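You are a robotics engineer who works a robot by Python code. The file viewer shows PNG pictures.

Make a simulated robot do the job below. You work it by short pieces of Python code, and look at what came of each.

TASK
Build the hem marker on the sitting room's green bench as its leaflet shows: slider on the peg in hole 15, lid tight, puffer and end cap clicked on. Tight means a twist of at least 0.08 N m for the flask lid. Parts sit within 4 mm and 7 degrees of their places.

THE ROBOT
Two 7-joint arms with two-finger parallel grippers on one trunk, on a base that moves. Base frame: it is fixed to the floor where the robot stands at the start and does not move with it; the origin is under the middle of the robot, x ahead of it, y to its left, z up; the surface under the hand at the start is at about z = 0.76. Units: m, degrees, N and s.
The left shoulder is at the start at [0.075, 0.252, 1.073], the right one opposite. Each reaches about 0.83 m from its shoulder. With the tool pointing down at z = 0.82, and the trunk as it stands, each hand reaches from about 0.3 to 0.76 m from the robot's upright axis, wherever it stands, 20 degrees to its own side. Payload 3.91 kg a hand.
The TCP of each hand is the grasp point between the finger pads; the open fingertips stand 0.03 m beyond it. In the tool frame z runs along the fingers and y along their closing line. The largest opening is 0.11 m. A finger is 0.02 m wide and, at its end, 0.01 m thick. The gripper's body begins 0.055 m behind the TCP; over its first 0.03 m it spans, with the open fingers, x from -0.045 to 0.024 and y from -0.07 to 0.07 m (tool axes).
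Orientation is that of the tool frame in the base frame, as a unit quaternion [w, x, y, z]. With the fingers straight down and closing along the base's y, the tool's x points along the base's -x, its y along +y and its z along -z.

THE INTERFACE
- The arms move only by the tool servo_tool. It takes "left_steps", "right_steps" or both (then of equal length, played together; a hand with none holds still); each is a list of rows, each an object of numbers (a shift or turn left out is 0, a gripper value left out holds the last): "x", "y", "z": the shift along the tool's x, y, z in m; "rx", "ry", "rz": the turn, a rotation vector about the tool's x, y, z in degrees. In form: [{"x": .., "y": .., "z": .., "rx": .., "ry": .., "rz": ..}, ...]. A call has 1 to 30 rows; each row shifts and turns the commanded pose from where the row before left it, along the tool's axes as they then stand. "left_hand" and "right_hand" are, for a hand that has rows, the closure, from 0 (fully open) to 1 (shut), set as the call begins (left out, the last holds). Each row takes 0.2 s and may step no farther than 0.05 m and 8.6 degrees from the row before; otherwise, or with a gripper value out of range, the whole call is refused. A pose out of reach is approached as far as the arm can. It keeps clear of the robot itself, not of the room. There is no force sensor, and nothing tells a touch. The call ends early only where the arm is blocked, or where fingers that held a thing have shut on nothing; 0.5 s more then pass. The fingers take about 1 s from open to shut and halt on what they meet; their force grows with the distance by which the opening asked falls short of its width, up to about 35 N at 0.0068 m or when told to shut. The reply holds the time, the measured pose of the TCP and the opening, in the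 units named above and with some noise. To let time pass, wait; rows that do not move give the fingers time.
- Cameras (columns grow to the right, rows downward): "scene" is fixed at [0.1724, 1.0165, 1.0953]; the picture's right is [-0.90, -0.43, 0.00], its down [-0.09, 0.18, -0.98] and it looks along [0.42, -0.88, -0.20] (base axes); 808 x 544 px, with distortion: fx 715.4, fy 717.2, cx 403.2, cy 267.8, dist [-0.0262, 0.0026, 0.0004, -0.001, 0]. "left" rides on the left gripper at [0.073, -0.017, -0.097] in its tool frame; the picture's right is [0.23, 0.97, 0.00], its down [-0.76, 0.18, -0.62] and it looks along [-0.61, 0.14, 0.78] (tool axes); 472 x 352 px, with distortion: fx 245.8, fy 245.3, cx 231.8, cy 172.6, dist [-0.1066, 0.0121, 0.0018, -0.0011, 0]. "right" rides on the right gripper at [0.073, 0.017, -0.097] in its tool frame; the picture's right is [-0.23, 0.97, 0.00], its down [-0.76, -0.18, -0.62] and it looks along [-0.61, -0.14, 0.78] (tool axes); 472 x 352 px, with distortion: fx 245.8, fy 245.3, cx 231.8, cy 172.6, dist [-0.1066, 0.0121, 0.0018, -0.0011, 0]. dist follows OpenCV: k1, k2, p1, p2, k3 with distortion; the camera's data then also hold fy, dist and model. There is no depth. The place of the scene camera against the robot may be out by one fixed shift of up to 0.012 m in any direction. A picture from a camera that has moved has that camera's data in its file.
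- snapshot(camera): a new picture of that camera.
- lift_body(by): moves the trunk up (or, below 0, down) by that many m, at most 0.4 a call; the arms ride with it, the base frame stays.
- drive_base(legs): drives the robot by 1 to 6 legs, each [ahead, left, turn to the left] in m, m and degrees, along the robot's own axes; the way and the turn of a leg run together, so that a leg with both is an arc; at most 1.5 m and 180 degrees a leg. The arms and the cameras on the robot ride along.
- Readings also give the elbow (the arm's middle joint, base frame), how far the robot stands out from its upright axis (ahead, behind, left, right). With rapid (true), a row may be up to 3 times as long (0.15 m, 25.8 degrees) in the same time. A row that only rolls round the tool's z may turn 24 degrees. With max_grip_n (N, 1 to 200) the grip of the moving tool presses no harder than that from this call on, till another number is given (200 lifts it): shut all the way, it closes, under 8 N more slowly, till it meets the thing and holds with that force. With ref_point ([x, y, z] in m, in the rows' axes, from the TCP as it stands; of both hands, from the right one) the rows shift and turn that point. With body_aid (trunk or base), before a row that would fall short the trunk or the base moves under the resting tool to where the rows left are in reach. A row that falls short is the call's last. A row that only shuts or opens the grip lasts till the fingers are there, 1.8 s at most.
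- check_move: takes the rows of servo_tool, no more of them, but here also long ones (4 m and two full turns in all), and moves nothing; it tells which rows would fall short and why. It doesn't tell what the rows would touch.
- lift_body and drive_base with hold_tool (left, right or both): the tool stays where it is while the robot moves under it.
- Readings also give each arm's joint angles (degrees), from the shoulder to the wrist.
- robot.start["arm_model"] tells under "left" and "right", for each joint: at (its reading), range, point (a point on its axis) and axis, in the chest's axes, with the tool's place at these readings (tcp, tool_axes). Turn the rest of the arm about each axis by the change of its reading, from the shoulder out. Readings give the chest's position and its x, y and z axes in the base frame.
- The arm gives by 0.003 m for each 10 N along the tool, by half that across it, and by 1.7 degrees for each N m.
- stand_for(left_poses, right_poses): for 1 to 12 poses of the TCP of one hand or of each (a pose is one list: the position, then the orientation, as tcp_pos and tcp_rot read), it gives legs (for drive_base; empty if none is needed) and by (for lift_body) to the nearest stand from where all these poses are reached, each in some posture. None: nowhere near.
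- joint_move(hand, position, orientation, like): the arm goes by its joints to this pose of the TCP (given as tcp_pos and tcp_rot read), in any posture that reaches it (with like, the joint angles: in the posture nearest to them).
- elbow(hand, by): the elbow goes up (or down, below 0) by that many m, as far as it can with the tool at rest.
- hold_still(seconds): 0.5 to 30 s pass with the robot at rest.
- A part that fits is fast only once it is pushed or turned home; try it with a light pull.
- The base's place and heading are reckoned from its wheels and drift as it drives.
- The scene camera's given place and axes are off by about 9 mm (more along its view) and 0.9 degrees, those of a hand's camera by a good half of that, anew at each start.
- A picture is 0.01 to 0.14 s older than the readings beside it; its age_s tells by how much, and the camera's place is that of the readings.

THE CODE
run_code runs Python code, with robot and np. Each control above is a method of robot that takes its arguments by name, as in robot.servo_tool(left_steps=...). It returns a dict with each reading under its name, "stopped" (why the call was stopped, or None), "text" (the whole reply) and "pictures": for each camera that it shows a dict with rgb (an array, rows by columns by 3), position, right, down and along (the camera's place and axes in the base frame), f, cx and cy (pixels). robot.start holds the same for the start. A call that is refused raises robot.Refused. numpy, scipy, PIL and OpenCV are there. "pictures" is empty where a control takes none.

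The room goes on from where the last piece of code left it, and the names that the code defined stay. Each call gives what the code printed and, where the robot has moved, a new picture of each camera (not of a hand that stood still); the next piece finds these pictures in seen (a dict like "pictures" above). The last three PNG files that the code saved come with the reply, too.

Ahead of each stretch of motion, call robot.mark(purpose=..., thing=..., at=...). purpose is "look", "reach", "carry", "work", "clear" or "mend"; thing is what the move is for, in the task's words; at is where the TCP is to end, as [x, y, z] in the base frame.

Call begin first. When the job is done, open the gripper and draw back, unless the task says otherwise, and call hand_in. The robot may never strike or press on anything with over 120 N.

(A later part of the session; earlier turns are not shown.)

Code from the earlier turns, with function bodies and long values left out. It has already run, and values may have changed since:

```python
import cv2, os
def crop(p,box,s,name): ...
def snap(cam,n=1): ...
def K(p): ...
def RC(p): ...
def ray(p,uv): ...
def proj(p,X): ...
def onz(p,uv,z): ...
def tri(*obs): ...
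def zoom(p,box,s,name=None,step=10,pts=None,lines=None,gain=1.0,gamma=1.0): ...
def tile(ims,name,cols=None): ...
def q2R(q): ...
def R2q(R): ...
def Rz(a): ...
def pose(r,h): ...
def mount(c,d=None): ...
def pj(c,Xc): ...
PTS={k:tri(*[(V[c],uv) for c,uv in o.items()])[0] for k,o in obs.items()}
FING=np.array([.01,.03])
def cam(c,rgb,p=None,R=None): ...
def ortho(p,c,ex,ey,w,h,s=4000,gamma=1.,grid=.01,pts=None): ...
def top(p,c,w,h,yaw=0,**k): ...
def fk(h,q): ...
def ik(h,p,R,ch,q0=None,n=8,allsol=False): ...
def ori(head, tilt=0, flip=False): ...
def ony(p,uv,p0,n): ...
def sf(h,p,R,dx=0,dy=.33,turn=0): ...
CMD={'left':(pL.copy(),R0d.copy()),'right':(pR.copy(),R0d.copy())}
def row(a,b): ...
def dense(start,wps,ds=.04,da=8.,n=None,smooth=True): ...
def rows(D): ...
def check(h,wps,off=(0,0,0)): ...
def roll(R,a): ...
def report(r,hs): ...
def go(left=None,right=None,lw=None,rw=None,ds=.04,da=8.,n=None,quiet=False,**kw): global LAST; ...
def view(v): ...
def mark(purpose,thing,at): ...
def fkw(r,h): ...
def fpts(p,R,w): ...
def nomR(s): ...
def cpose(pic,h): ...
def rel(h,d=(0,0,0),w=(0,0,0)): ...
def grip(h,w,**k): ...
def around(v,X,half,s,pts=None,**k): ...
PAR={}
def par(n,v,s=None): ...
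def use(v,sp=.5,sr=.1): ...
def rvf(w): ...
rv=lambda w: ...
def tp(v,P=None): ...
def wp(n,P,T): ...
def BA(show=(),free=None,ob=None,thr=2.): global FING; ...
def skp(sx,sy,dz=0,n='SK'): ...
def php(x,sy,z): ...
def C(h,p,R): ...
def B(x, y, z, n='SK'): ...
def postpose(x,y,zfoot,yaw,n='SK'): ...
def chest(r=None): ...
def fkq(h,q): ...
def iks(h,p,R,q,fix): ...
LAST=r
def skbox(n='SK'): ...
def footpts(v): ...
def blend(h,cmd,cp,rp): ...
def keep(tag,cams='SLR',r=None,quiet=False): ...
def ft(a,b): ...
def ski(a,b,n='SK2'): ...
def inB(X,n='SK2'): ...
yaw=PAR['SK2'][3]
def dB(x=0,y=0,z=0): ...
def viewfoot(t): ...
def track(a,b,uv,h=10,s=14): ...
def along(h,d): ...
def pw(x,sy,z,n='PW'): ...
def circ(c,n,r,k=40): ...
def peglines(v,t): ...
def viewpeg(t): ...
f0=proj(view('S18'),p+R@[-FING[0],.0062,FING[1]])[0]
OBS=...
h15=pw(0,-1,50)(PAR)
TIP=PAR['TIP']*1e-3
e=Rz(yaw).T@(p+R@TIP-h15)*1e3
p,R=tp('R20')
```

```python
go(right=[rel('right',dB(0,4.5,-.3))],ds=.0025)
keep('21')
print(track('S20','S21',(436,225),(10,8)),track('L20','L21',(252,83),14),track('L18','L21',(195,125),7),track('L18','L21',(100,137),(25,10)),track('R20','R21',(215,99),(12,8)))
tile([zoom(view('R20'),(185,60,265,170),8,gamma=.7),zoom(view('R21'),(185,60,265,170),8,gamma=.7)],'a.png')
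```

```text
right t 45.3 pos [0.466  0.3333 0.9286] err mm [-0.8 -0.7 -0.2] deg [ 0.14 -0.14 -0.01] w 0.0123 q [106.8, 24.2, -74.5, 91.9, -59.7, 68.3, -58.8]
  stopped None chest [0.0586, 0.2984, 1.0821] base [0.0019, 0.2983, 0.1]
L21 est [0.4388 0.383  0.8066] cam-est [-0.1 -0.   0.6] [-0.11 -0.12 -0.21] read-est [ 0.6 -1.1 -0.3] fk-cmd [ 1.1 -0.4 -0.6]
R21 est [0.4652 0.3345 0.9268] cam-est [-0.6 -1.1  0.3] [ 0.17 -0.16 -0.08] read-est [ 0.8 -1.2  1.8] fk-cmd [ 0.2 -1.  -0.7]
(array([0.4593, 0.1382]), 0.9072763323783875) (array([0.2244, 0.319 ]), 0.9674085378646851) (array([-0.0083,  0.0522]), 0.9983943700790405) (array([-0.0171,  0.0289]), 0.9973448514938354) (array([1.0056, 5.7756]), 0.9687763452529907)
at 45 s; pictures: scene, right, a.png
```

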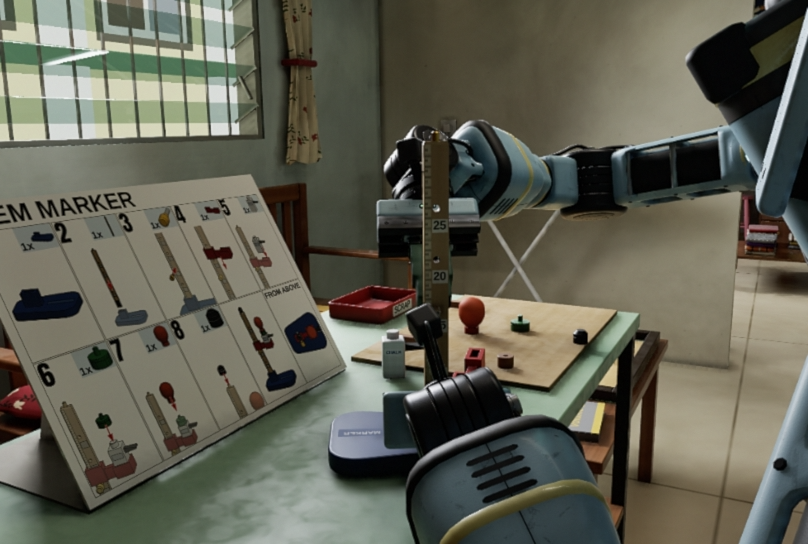

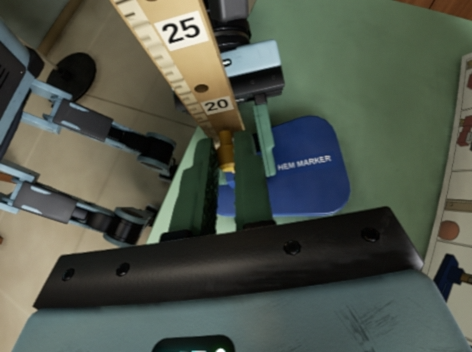

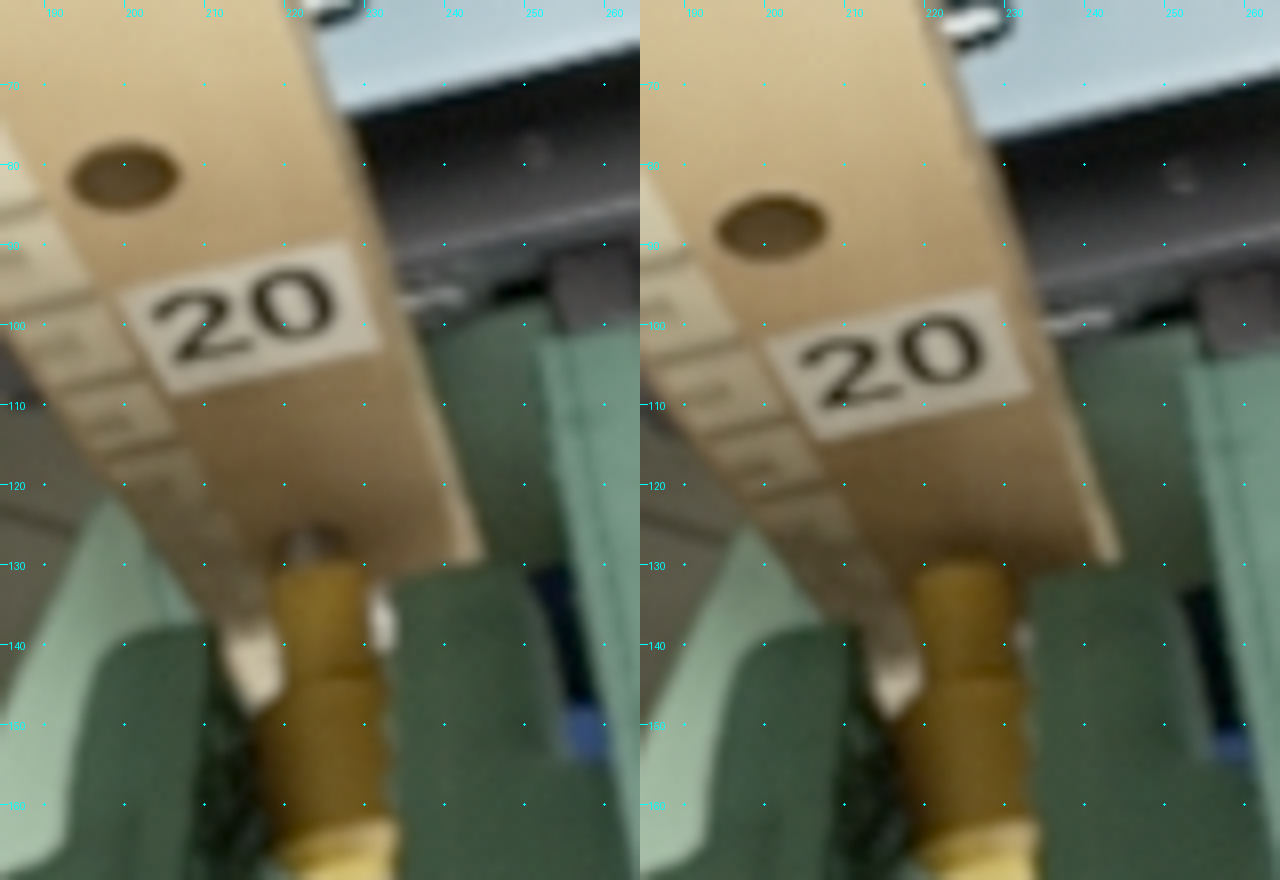

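```python
go(right=[rel('right',dB(0,1.8,0))])
keep('22')
print(track('S21','S22',(436,225),(10,8)),track('L21','L22',(252,83),14),track('L18','L22',(195,125),7),track('L18','L22',(328,35),12),track('R21','R22',(216,105),(12,8)))
```

```text
right t 45.8 pos [0.4663 0.3345 0.9269] err mm [ 0.4 -1.1 -1.9] deg [ 0.04 -0.2  -0.12] w 0.0123 q [106.9, 24.0, -74.5, 91.8, -59.7, 68.4, -58.7]
  stopped None chest [0.0586, 0.2982, 1.0821] base [0.0019, 0.2983, 0.1]
L22 est [0.4388 0.383  0.8066] cam-est [-0.1 -0.   0.6] [-0.11 -0.13 -0.21] read-est [ 0.6 -1.1 -0.3] fk-cmd [ 1.1 -0.6 -0.6]
R22 est [0.4643 0.3361 0.9268] cam-est [ 1.2 -2.2 -0.4] [ 0.08 -0.12 -0.15] read-est [ 2.  -1.6  0.1] fk-cmd [ 0.8 -1.7  0. ]
(array([-0.3418,  0.1319]), 0.9186327457427979) (array([-0.2459,  0.2443]), 0.9661576747894287) (array([-0.0076,  0.0516]), 0.9985334873199463) (array([-0.0279,  0.0506]), 0.9987845420837402) (array([ 0.024, -0.138]), 0.988418698310852)
at 46 s; pictures: scene
```

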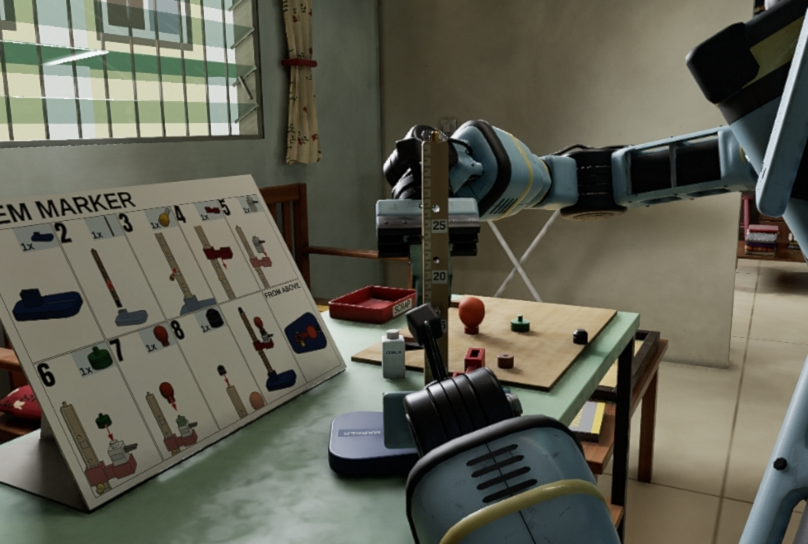

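```python
go(right=[rel('right',dB(0,-4.2,0))],ds=.0025)
keep('23')
print(track('S18','S23',(436,225),(10,8)),track('L18','L23',(252,83),14),track('R22','R23',(216,105),(12,8)))
```

```text
right t 46.5 pos [0.4658 0.3321 0.9277] err mm [-2.2  0.2 -1.1] deg [ 0.19 -0.05  0.02] w 0.0123 q [106.7, 24.2, -74.4, 91.7, -59.5, 68.6, -59.2]
  stopped None chest [0.0584, 0.2987, 1.0821] base [0.0018, 0.2984, 0.1]
L23 est [0.4388 0.383  0.8066] cam-est [-0.1 -0.   0.6] [-0.11 -0.12 -0.22] read-est [ 0.6 -1.1 -0.3] fk-cmd [ 0.4 -0.9 -1.1]
R23 est [0.4664 0.3324 0.9268] cam-est [-0.4  1.1 -0.6] [ 0.27 -0.11  0.07] read-est [-0.6 -0.3  0.9] fk-cmd [-0.9  0.6 -0.8]
(array([0.6948, 0.2762]), 0.8720521926879883) (array([0.1964, 1.2926]), 0.9704986214637756) (array([-0.0396,  0.6531]), 0.9478748440742493)
at 47 s; pictures: scene
```

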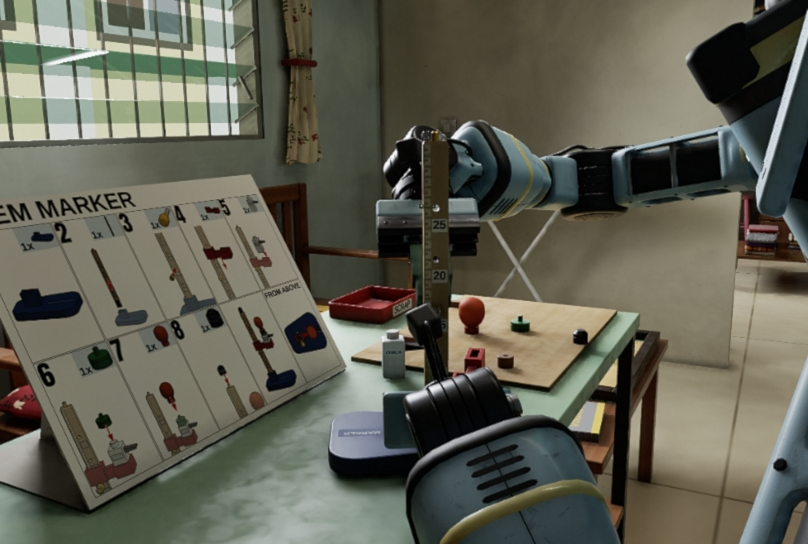

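```python
print(PTS['slotS'],PTS['cupS']);d=PTS['cupS']-PTS['slotS'];hs=np.degrees(np.arctan2(d[1],d[0]));print(hs)
sc_=PTS['slotS']+[0,0,-.016]
for T in (48,54,60):
    Ra=ori(hs,T-4.5,True);Rb=ori(yaw,T,True)
    print(T);check('right',[along('right',-.04),C('right',sc_-Ra[:,2]*.02+[0,0,.06],Ra),C('right',sc_-Ra[:,2]*.02,Ra),C('right',sc_-Ra[:,2]*.02+[0,0,.06],Ra),([.42,.27,1.06],ori(55,T,True)),C('right',B(-30,0,1.115)-Rb[:,2]*.02,Rb),C('right',B(0,0,1.115)-Rb[:,2]*.02,Rb),C('right',B(0,0,.93)-Rb[:,2]*.02,Rb),C('right',B(0,0,.93)-Rb[:,2]*.06,Rb)])
```

```text
[0.4784 0.1686 0.7987] [0.4665 0.2259 0.7845]
101.75215800277074
48
right hand would fall short: row 6, 7 (row 6: the arm would meet the robot's body; short by 0.049 m and 13.0 degrees; another posture of the arm reaches the last pose; with body_aid the robot looks for a place from which the rows are in reach)
54
right hand would fall short: row 6, 7 (row 6: the arm would meet the robot's body; short by 0.037 m and 10.0 degrees; another posture of the arm reaches the last pose; with body_aid the robot looks for a place from which the rows are in reach)
60
right hand would fall short: row 6 (row 6: the arm would meet the robot's body; short by 0.02 m and 5.0 degrees; another posture of the arm reaches the last pose; with body_aid the robot looks for a place from which the rows are in reach)
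at 47 s; pictures: scene
```

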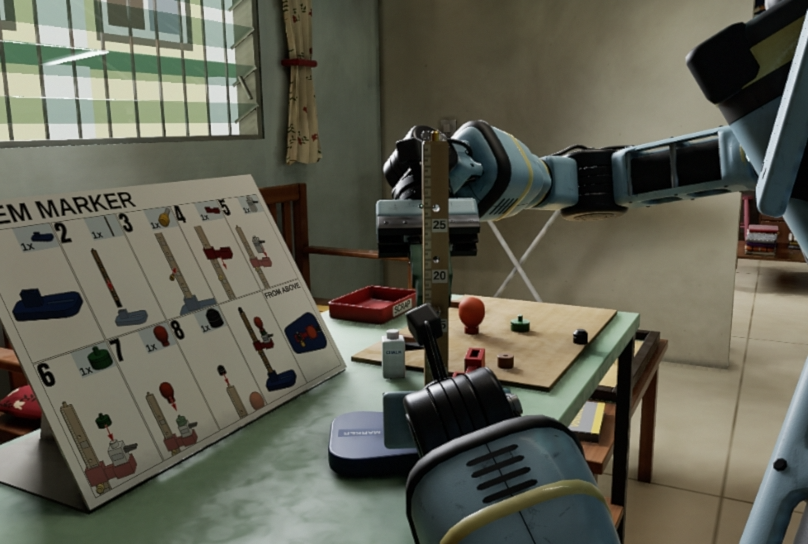

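```python
for T in (60,66):
    Ra=ori(hs,T-4.5,True);Rb=ori(yaw,T,True)
    print(T);check('right',[along('right',-.04),C('right',sc_-Ra[:,2]*.02+[0,0,.06],Ra),C('right',sc_-Ra[:,2]*.02,Ra),C('right',sc_-Ra[:,2]*.02+[0,0,.06],Ra),([.47,.25,1.06],ori(55,T,True)),C('right',B(0,-30,1.115)-Rb[:,2]*.02,Rb),C('right',B(0,0,1.115)-Rb[:,2]*.02,Rb),C('right',B(-12,0,1.115)-Rb[:,2]*.02,Rb),C('right',B(0,0,1.03)-Rb[:,2]*.02,Rb),C('right',B(0,0,.93)-Rb[:,2]*.02,Rb),C('right',B(0,0,.93)-Rb[:,2]*.06,Rb)])
    c,e,q,el=ik('right',*C('right',B(0,0,1.115)-Rb[:,2]*.02,Rb),chest(),q0=LAST['right_joint angles'],n=1);print(q.round(),el)
    c,e,q,el=ik('right',*C('right',B(0,0,.93)-Rb[:,2]*.02,Rb),chest(),q0=q,n=1);print(q.round(),el)
```

```text
60
right hand would fall short: row 8 (row 8: the arm would meet the robot's body; short by 0.012 m and 0.0 degrees; another posture of the arm reaches the last pose; with body_aid the robot looks for a place from which the rows are in reach)
[ 142.   16.  -77.  125. -123.   86.   84.] [ 0.3806 -0.0154  1.1932]
[ 132.   12. -105.  132. -152.   82.  104.] [0.403  0.0047 1.1242]
66
every row is in reach
[ 142.   16.  -80.  129. -131.   86.   88.] [ 0.3813 -0.0183  1.19  ]
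[ 134.   10. -111.  133. -160.   84.  111.] [0.4027 0.0141 1.1319]
at 47 s; pictures: scene
```

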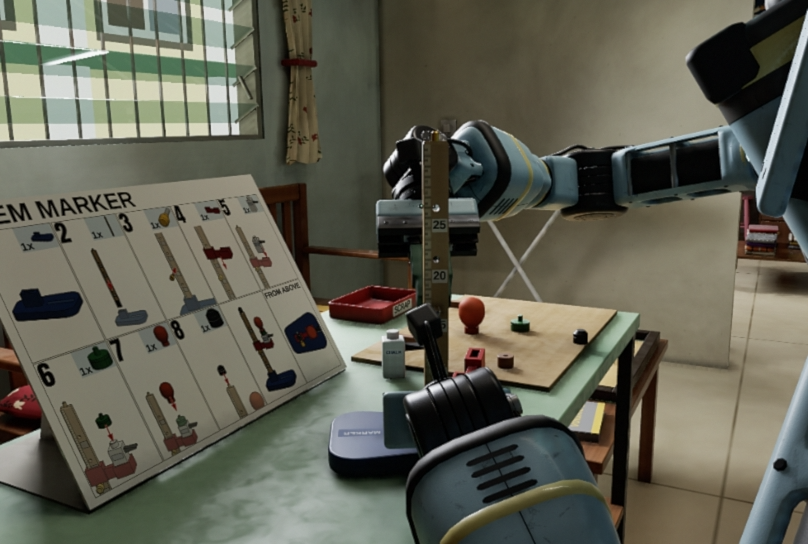

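```python
T=65;Ra=ori(hs,T-4.5,True);Rb=ori(yaw,T,True)
mark('clear','peg',along('right',-.04)[0])
grip('right',.045,quiet=True)
go(right=[along('right',-.045)],ds=.025,quiet=True)
keep('24')
sg=PTS['slotS']+Rz(hs)@[-.015,0,-.001]
mark('reach','slider',sg)
go(right=[([.485,.2,.915],ori(108,58,True)),C('right',sg+Rz(hs)@[-.012,0,.04],Ra)],ds=.03)
keep('25')
tile([zoom(view('R24'),(190,10,280,120),7,gamma=.8),around('R25',(PTS['slotS']+PTS['cupS'])/2,(60,65),7,[PTS['slotS'],PTS['cupS']])],'s25.png')
```

```text
L24 est [0.4388 0.383  0.8066] cam-est [-0.1  0.   0.6] [-0.13 -0.13 -0.22] read-est [ 0.6 -1.1 -0.3] fk-cmd [ 1.  -0.2 -0.6]
R24 est [0.4836 0.3009 0.9539] cam-est [-0.4  0.   1.2] [ 0.27 -0.05 -0.17] read-est [-1.1 -0.4  1.9] fk-cmd [-0.  -0.  -0.3]
right t 50.0 pos [0.4857 0.1425 0.8388] err mm [ 0.6  0.6 -0.7] deg [-0.11 -0.11  0.22] w 0.0453 q [87.6, 51.9, -67.1, 96.4, -52.5, 63.9, -77.1]
  stopped None chest [0.0571, 0.2987, 1.0848] base [0.0019, 0.2984, 0.1]
L25 est [0.4388 0.383  0.8066] cam-est [-0.2  0.1  0.6] [-0.14 -0.14 -0.22] read-est [ 0.6 -1.  -0.3] fk-cmd [-0.4 -0.3  0.4]
R25 est [0.4835 0.1424 0.8375] cam-est [ 1.6  0.9 -0.2] [ 0.02 -0.04  0.19] read-est [2.2 0.1 1.3] fk-cmd [0.2 0.9 0.2]
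at 50 s; pictures: scene, right, s25.png
```

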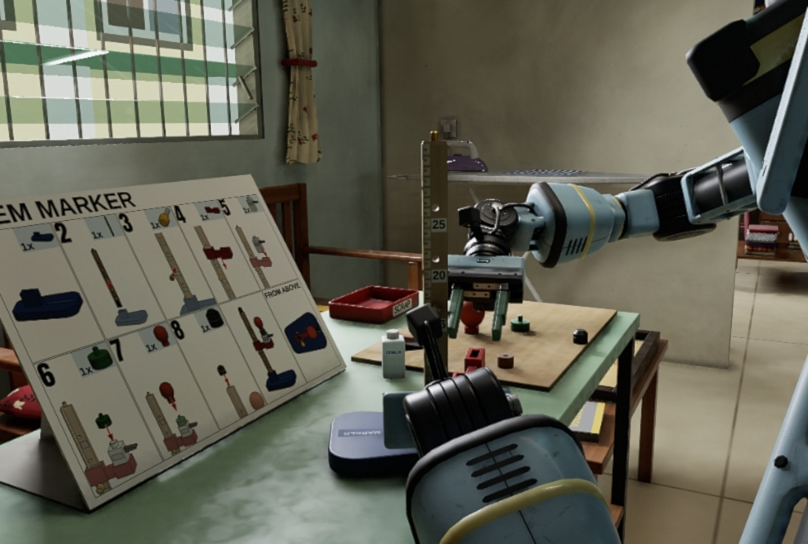

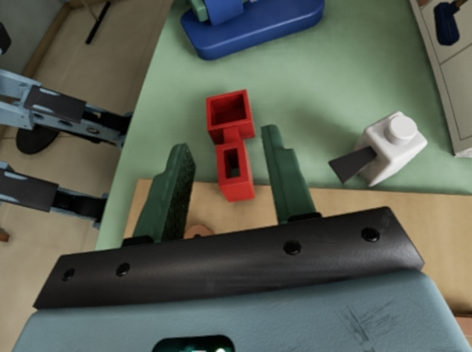

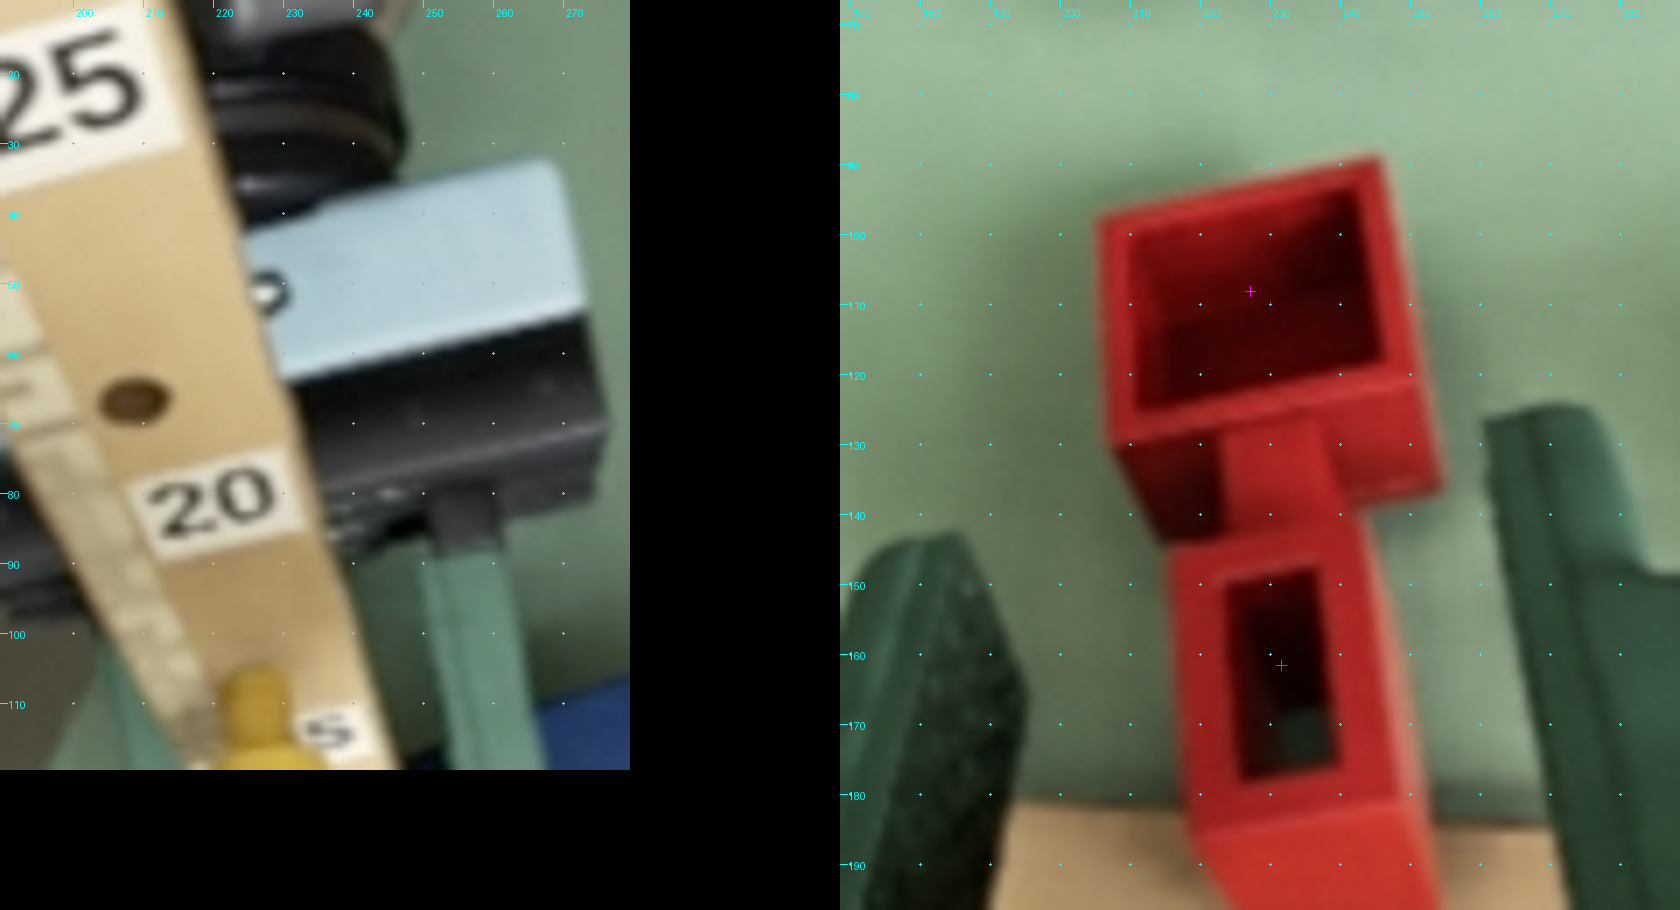

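```python
use('R25',.8)
par('SL',list(PTS['slotS']*1e3)+[hs,4.5,0],[9,9,9,9,3,.5]);par('SD',[18.2,10.6,32,59.5,18.7,10,12.9,5.3,15],[2]*9)
def sll(P,k,a,b):
    D=P['SD']
    return np.array({'s':[a*D[0],b*D[1],0],'sb':[a*D[0],b*D[1],-D[2]],'c':[D[3]+a*D[4],b*D[4],-D[5]],'cb':[D[3]+a*D[4],b*D[4],-D[2]],'si':[a*D[6],b*D[7],0],'ci':[D[3]+a*D[8],b*D[8],-D[5]]}[k])
def slR(s): return Rz(s[3])@rv([s[5],s[4],0])
def sl(k,a,b,n='SL'): return lambda P:(P[n][:3]+slR(P[n])@sll(P,k,a,b))*1e-3
o={'R25':[('c',1,1,205.2,97.3),('c',1,-1,245.9,88.3),('c',-1,1,207.3,130.5),('c',-1,-1,252,121.8),('cb',-1,-1,255,136.5),('cb',-1,1,214.5,144.3),('ci',1,1,209.8,99.7),('ci',1,-1,242.3,92.9),('ci',-1,1,210.6,125.5),('ci',-1,-1,246.3,118),('s',1,1,215.3,144.7),('s',1,-1,243.3,139.7),('s',-1,1,218.3,186),('s',-1,-1,248.5,180.5),('si',1,1,223.2,149.8),('si',1,-1,236.6,147.3),('si',-1,1,225.2,178.5),('si',-1,-1,239.9,176)],
'S':[('s',-1,-1,468.7,347.2),('s',-1,1,484.4,348),('s',1,-1,464,358.5),('s',1,1,480.7,359.5),('c',-1,-1,454,371.2),('c',-1,1,485.3,372.5),('c',1,-1,448.8,385.5),('c',1,1,481,387),('cb',1,1,480.7,404.3)],
'L0':[('c',-1,1,158.2,60.7),('c',1,1,181.8,60),('c',-1,-1,160.7,84.2),('c',1,-1,184.3,83.3),('s',-1,1,121.6,68.8),('s',1,1,144,68),('s',-1,-1,123.9,82.3),('s',1,-1,146,81.5)],
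'R5':[('c',1,1,361,149.5),('c',-1,1,394,162),('s',1,1,415.3,167.7),('s',-1,1,453,184)]}
for v,l in o.items():
    for k,a,b,u,w in l: OBS.append((v,sl(k,a,b),(u,w),.55))
BA(['SL','SD','dR25','cright','cscene','bc1','tc3','PW'])
print(sl('cb',1,0)(PAR),sl('sb',0,0)(PAR))
zoom(view('R25'),(320,100,440,200),10,'flask25.png',gamma=1.3)
```

```text
res 119 L8  (207.6, 106.6) [0.3 1.4]
  res 121 L8  (253.8, 116.2) [0.2 1.5]
cost 71.3 n 191
SL [477.89 168.77 798.67 101.43   5.74   0.18] [0.73 0.75 0.74 0.19 0.51 0.34]
SD [17.62 10.74 30.55 59.61 19.33  8.11 12.21  5.22 15.24] [0.19 0.17 0.78 0.3  0.14 0.61 0.26 0.21 0.21]
dR25 [-0.07  0.33  0.55  0.01  0.01  0.02] [0.46 0.57 0.71 0.1  0.1  0.1 ]
cright [ 6.84  5.29 -4.82  0.31  0.08  0.28] [0.37 0.33 0.5  0.1  0.1  0.08]
cscene [  1.45 -14.79  -8.92   0.27  -0.25   0.84] [1.49 1.16 1.02 0.06 0.11 0.08]
bc1 [668.54 157.29 766.28] [1.29 1.41 0.87]
tc3 [ 332.68 -275.41  758.38] [1.54 1.76 1.36]
PW [447.79 365.44 858.92   0.19  -0.01] [0.64 0.69 0.65 0.23 0.15]
[0.4628 0.2427 0.7604] [0.4784 0.1658 0.7683]
at 50 s; pictures: flask25.png
```

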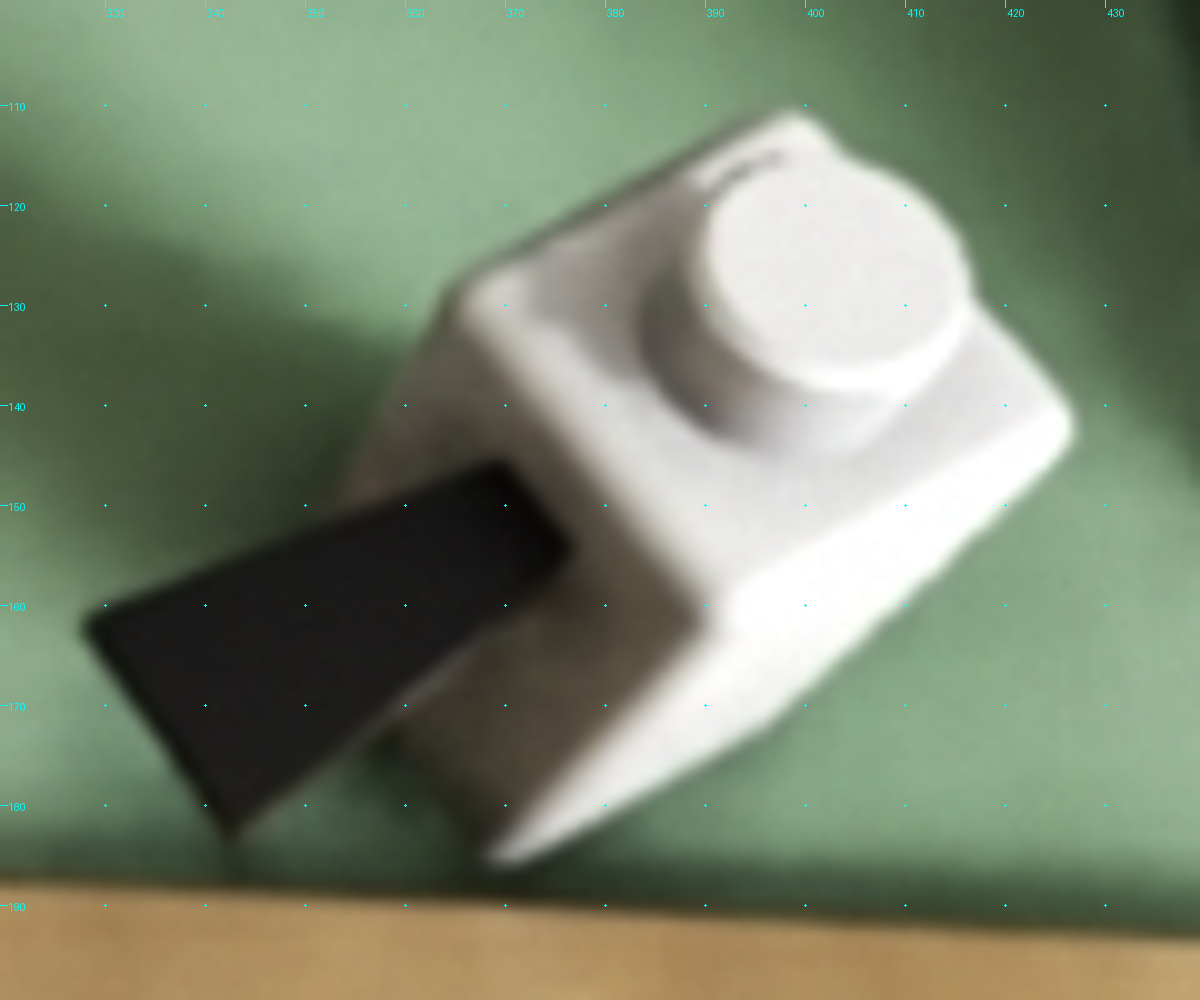

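```python
s=PAR['SL'];hs=s[3];sg=(s[:3]+slR(s)@[-15,0,-1.5])*1e-3
p,R=tp('R25')
go(right=[(CMD['right'][0]+sg-p,ori(hs-.2,60,True))],ds=.015)
keep('26','SR')
grip('right',0)
keep('27','SR')
def sllines(v,f):
    q=[(1,1),(1,-1),(-1,-1),(-1,1),(1,1)];return [proj(view(v),[f(k,a,b) for a,b in q]) for k in ('s','c','si','ci','cb','sb')]
tile([around('R'+t,(PTS['slotS']+PTS['cupS'])/2,(50,70),7,lines=sllines('R'+t,lambda k,a,b:sl(k,a,b)(PAR))[:4]) for t in ('26','27')],'s27.png')
```

```text
right t 51.1 pos [0.4807 0.1542 0.7998] err mm [-0.2  1.2  0.2] deg [-0.05 -0.09  0.43] w 0.0453 q [85.7, 50.4, -70.3, 95.1, -53.8, 60.1, -80.1]
  stopped None chest [0.0576, 0.2984, 1.0819] base [0.0019, 0.2983, 0.1]
R26 est [0.4793 0.1535 0.7976] cam-est [ 1.3 -1.  -0.7] [-0.05 -0.15  0.35] read-est [1.4 0.7 2.2] fk-cmd [ 0.4 -0.5 -0.7]
right t 51.8 pos [0.4806 0.1541 0.7997] err mm [-0.3  1.1  0.1] deg [-0.05 -0.09  0.43] w 0.021 q [85.6, 50.4, -70.3, 95.1, -53.8, 60.1, -80.1]
  stopped None chest [0.0576, 0.2984, 1.0819] base [0.0019, 0.2984, 0.1]
R27 est [0.4793 0.1535 0.7976] cam-est [ 1.2 -1.1 -0.7] [-0.07 -0.14  0.34] read-est [1.3 0.6 2.1] fk-cmd [-0.1 -0.5 -1.4]
at 52 s; pictures: scene, right, s27.png
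```

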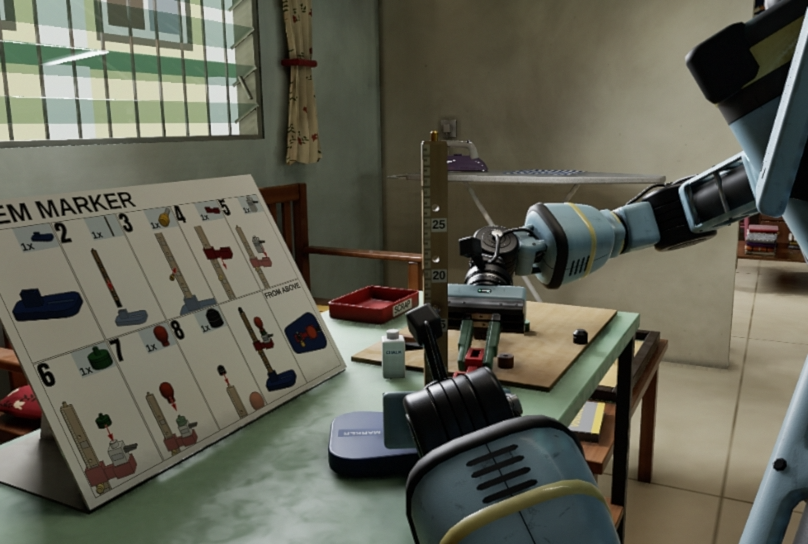

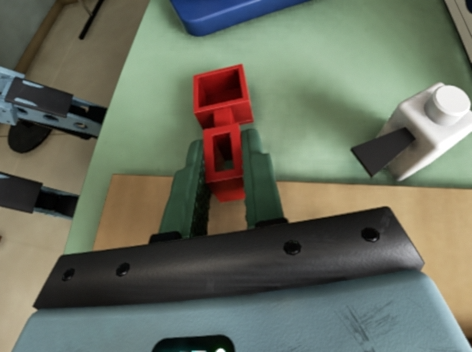

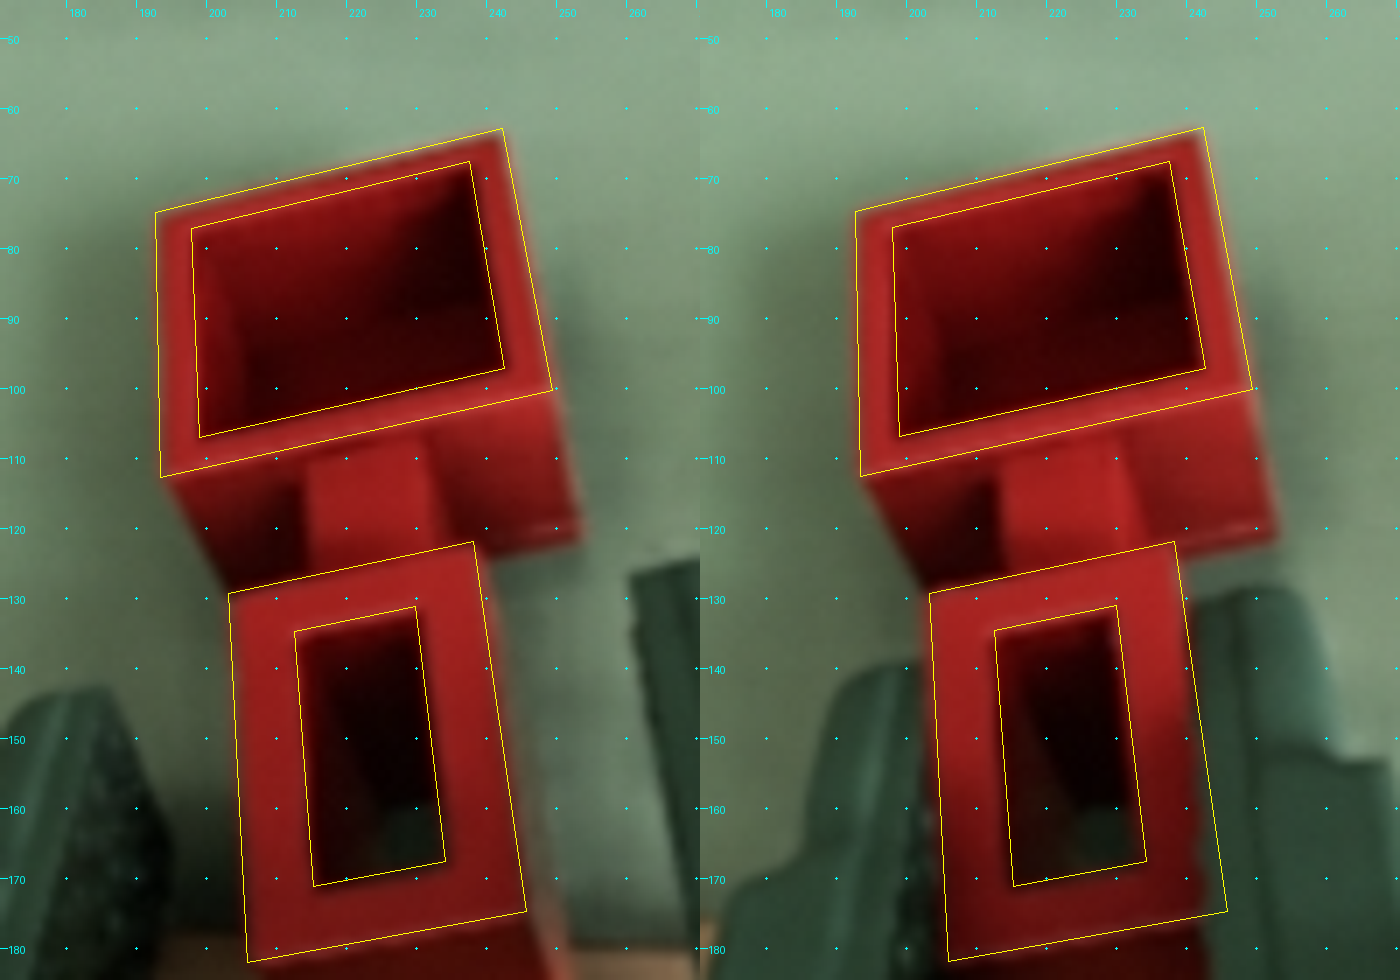

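```python
p,R=tp('R27');SLH=R.T@(PAR['SL'][:3]*1e-3-p);SLH[1]=0;print(SLH)
Rb=ori(yaw,65.3,True)
mark('carry','slider onto the post, down to the peg',B(0,0,.945)-Rb@SLH)
w=[rel('right',[0,0,.07]),([.475,.21,1.04],ori(68,63,True)),C('right',B(2,-48,1.126)-Rb@SLH,Rb)]
go(right=w,ds=.035,da=7)
keep('28')
def slh(v):
    p,R=tp(v);return lambda k,a,b:p+R@(SLH+Rb.T@Rz(yaw)@sll(PAR,k,a,b)*1e-3)
def toppts(n='PW'): return [pw(a*12.5,b,212,n)(PAR) for a in(1,-1) for b in (1,-1)]+[pw(0,0,222,n)(PAR)]
tile([around('S28',B(20,-20,1.1),(85,55),7,toppts(),lines=sllines('S28',slh('R28')),gamma=.6),around('R28',B(0,0,1.05),(70,55),7,toppts())],'s28.png',1)
```

```text
[0.0083 0.     0.0135]
right t 55.0 pos [0.4575 0.3147 1.1239] err mm [-2.2 -1.5 -2.1] deg [-0.1  -0.1   0.16] w 0.021 q [133.3, 23.8, -73.5, 130.4, -132.2, 85.5, 78.2]
  stopped None chest [0.0579, 0.2987, 1.0828] base [0.0019, 0.2983, 0.1]
L28 est [0.4388 0.383  0.8066] cam-est [-0.2 -0.   0.6] [-0.11 -0.11 -0.2 ] read-est [ 0.6 -1.1 -0.3] fk-cmd [-0.3 -0.5 -0.5]
R28 est [0.4581 0.3167 1.124 ] cam-est [-1.4  0.8 -3.2] [-0.06 -0.17  0.26] read-est [-0.6 -2.  -0.1] fk-cmd [-2.1 -0.3 -2.3]
at 55 s; pictures: scene, right, s28.png
```

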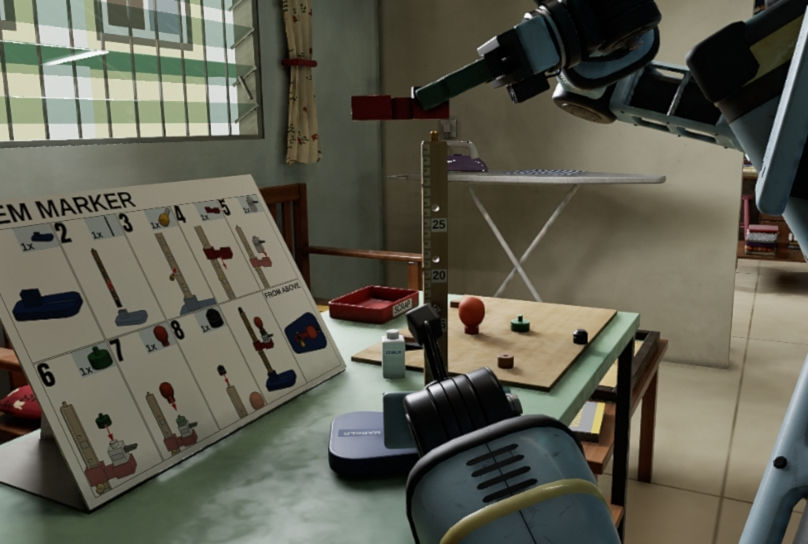

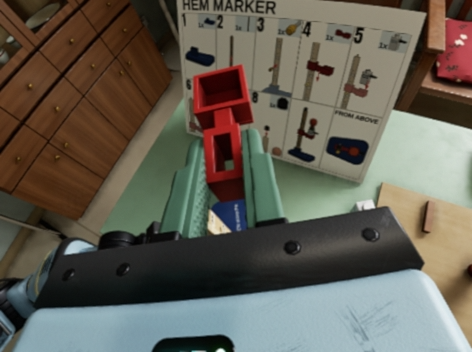

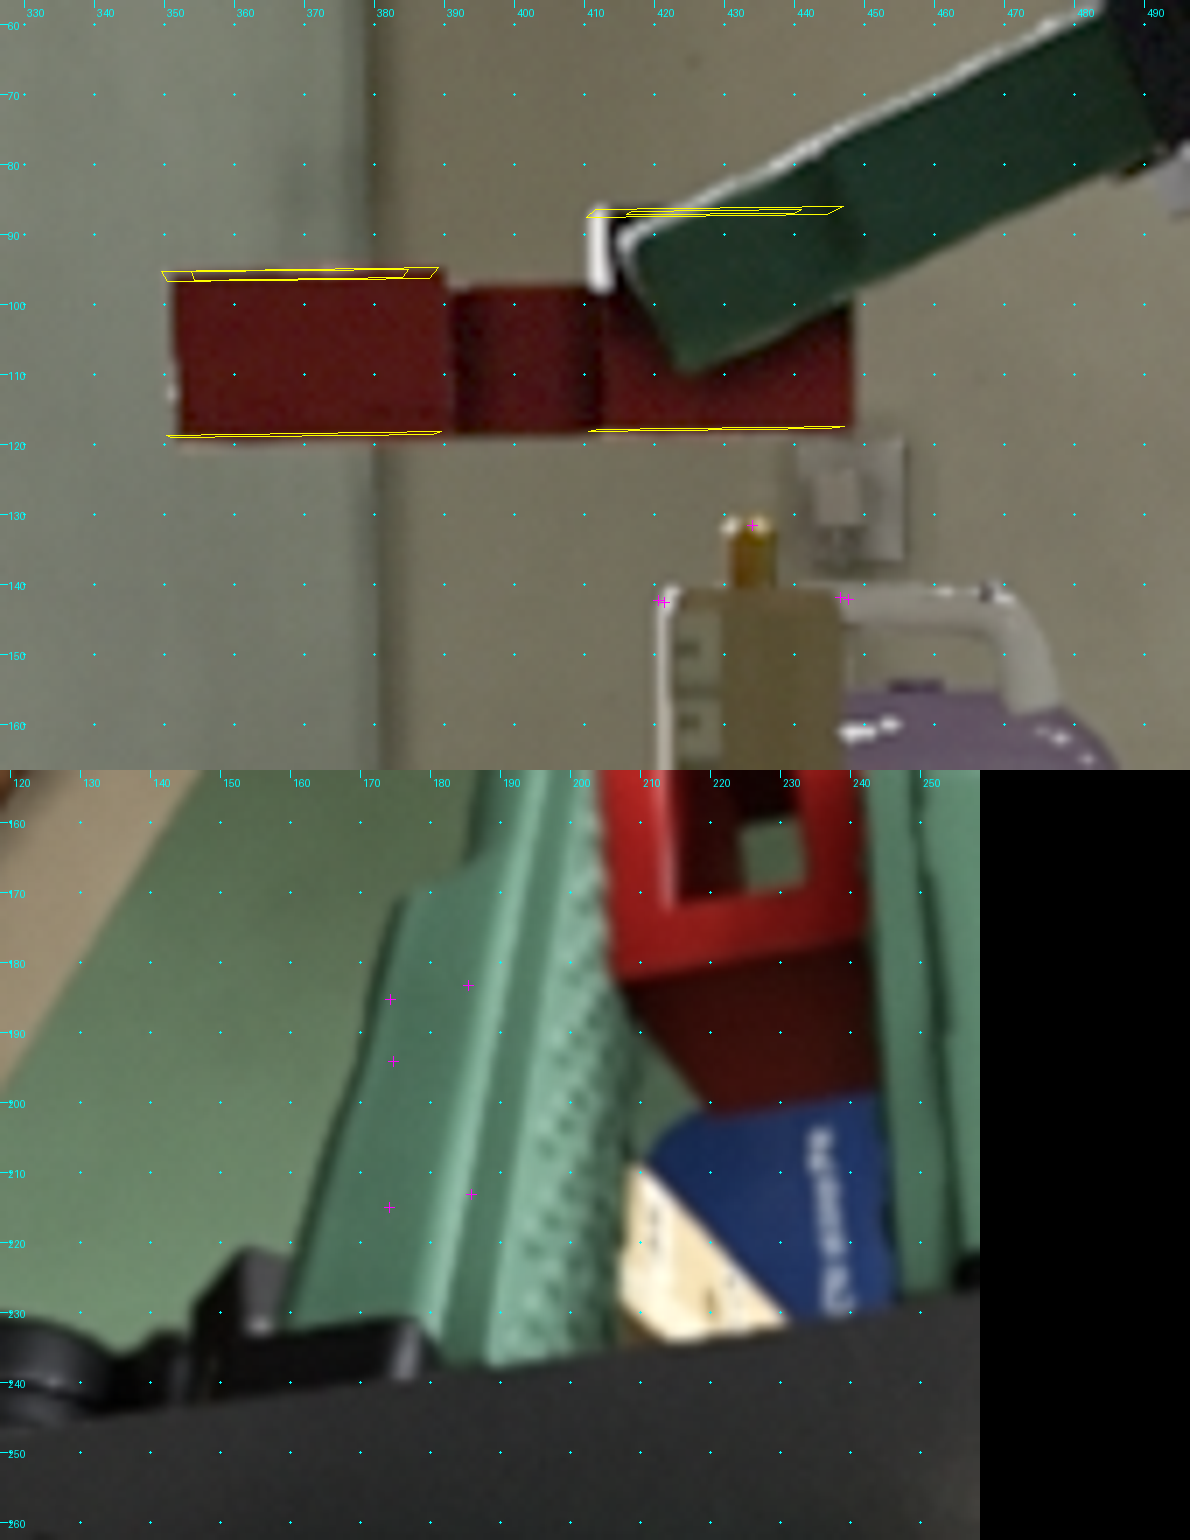

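```python
print(track('L18','L28',(252,83),14),track('L18','L24',(252,83),14),track('L18','L28',(257,42),14),track('S18','S28',(438,225),(7,8)))
def postlines(v,n='PW'): return [proj(view(v),[pw(a*12.5,b,z,n)(PAR) for z in np.linspace(-45,213,30)]) for a in(1,-1) for b in(1,-1)]
tile([zoom(view('R24'),(150,0,290,150),6,pts=proj(view('R24'),[pw(0,-1,100)(PAR)]),lines=postlines('R24'),gamma=.8),zoom(view('L28'),(180,0,320,150),6,lines=[l[:10] for l in postlines('L8')],pts=proj(view('L8'),[pw(0,1,0)(PAR)]),gamma=.5),zoom(view('L18'),(180,0,320,150),6,lines=[l[:10] for l in postlines('L8')],pts=proj(view('L8'),[pw(0,1,0)(PAR)]),gamma=.5),zoom(view('R28'),(190,190,250,250),14,lines=postlines('R28'))],'p28.png',2)
zoom(view('R28'),(170,0,430,190),6,'leaf.png',step=1000,gamma=.8)
```

```text
(array([-0.012 ,  0.1226]), 0.9899025559425354) (array([-0.0193,  0.049 ]), 0.9948059320449829) (array([0.0159, 0.0711]), 0.9970881342887878) (array([0.0033, 0.0005]), 0.9899672269821167)
at 55 s; pictures: p28.png, leaf.png
```

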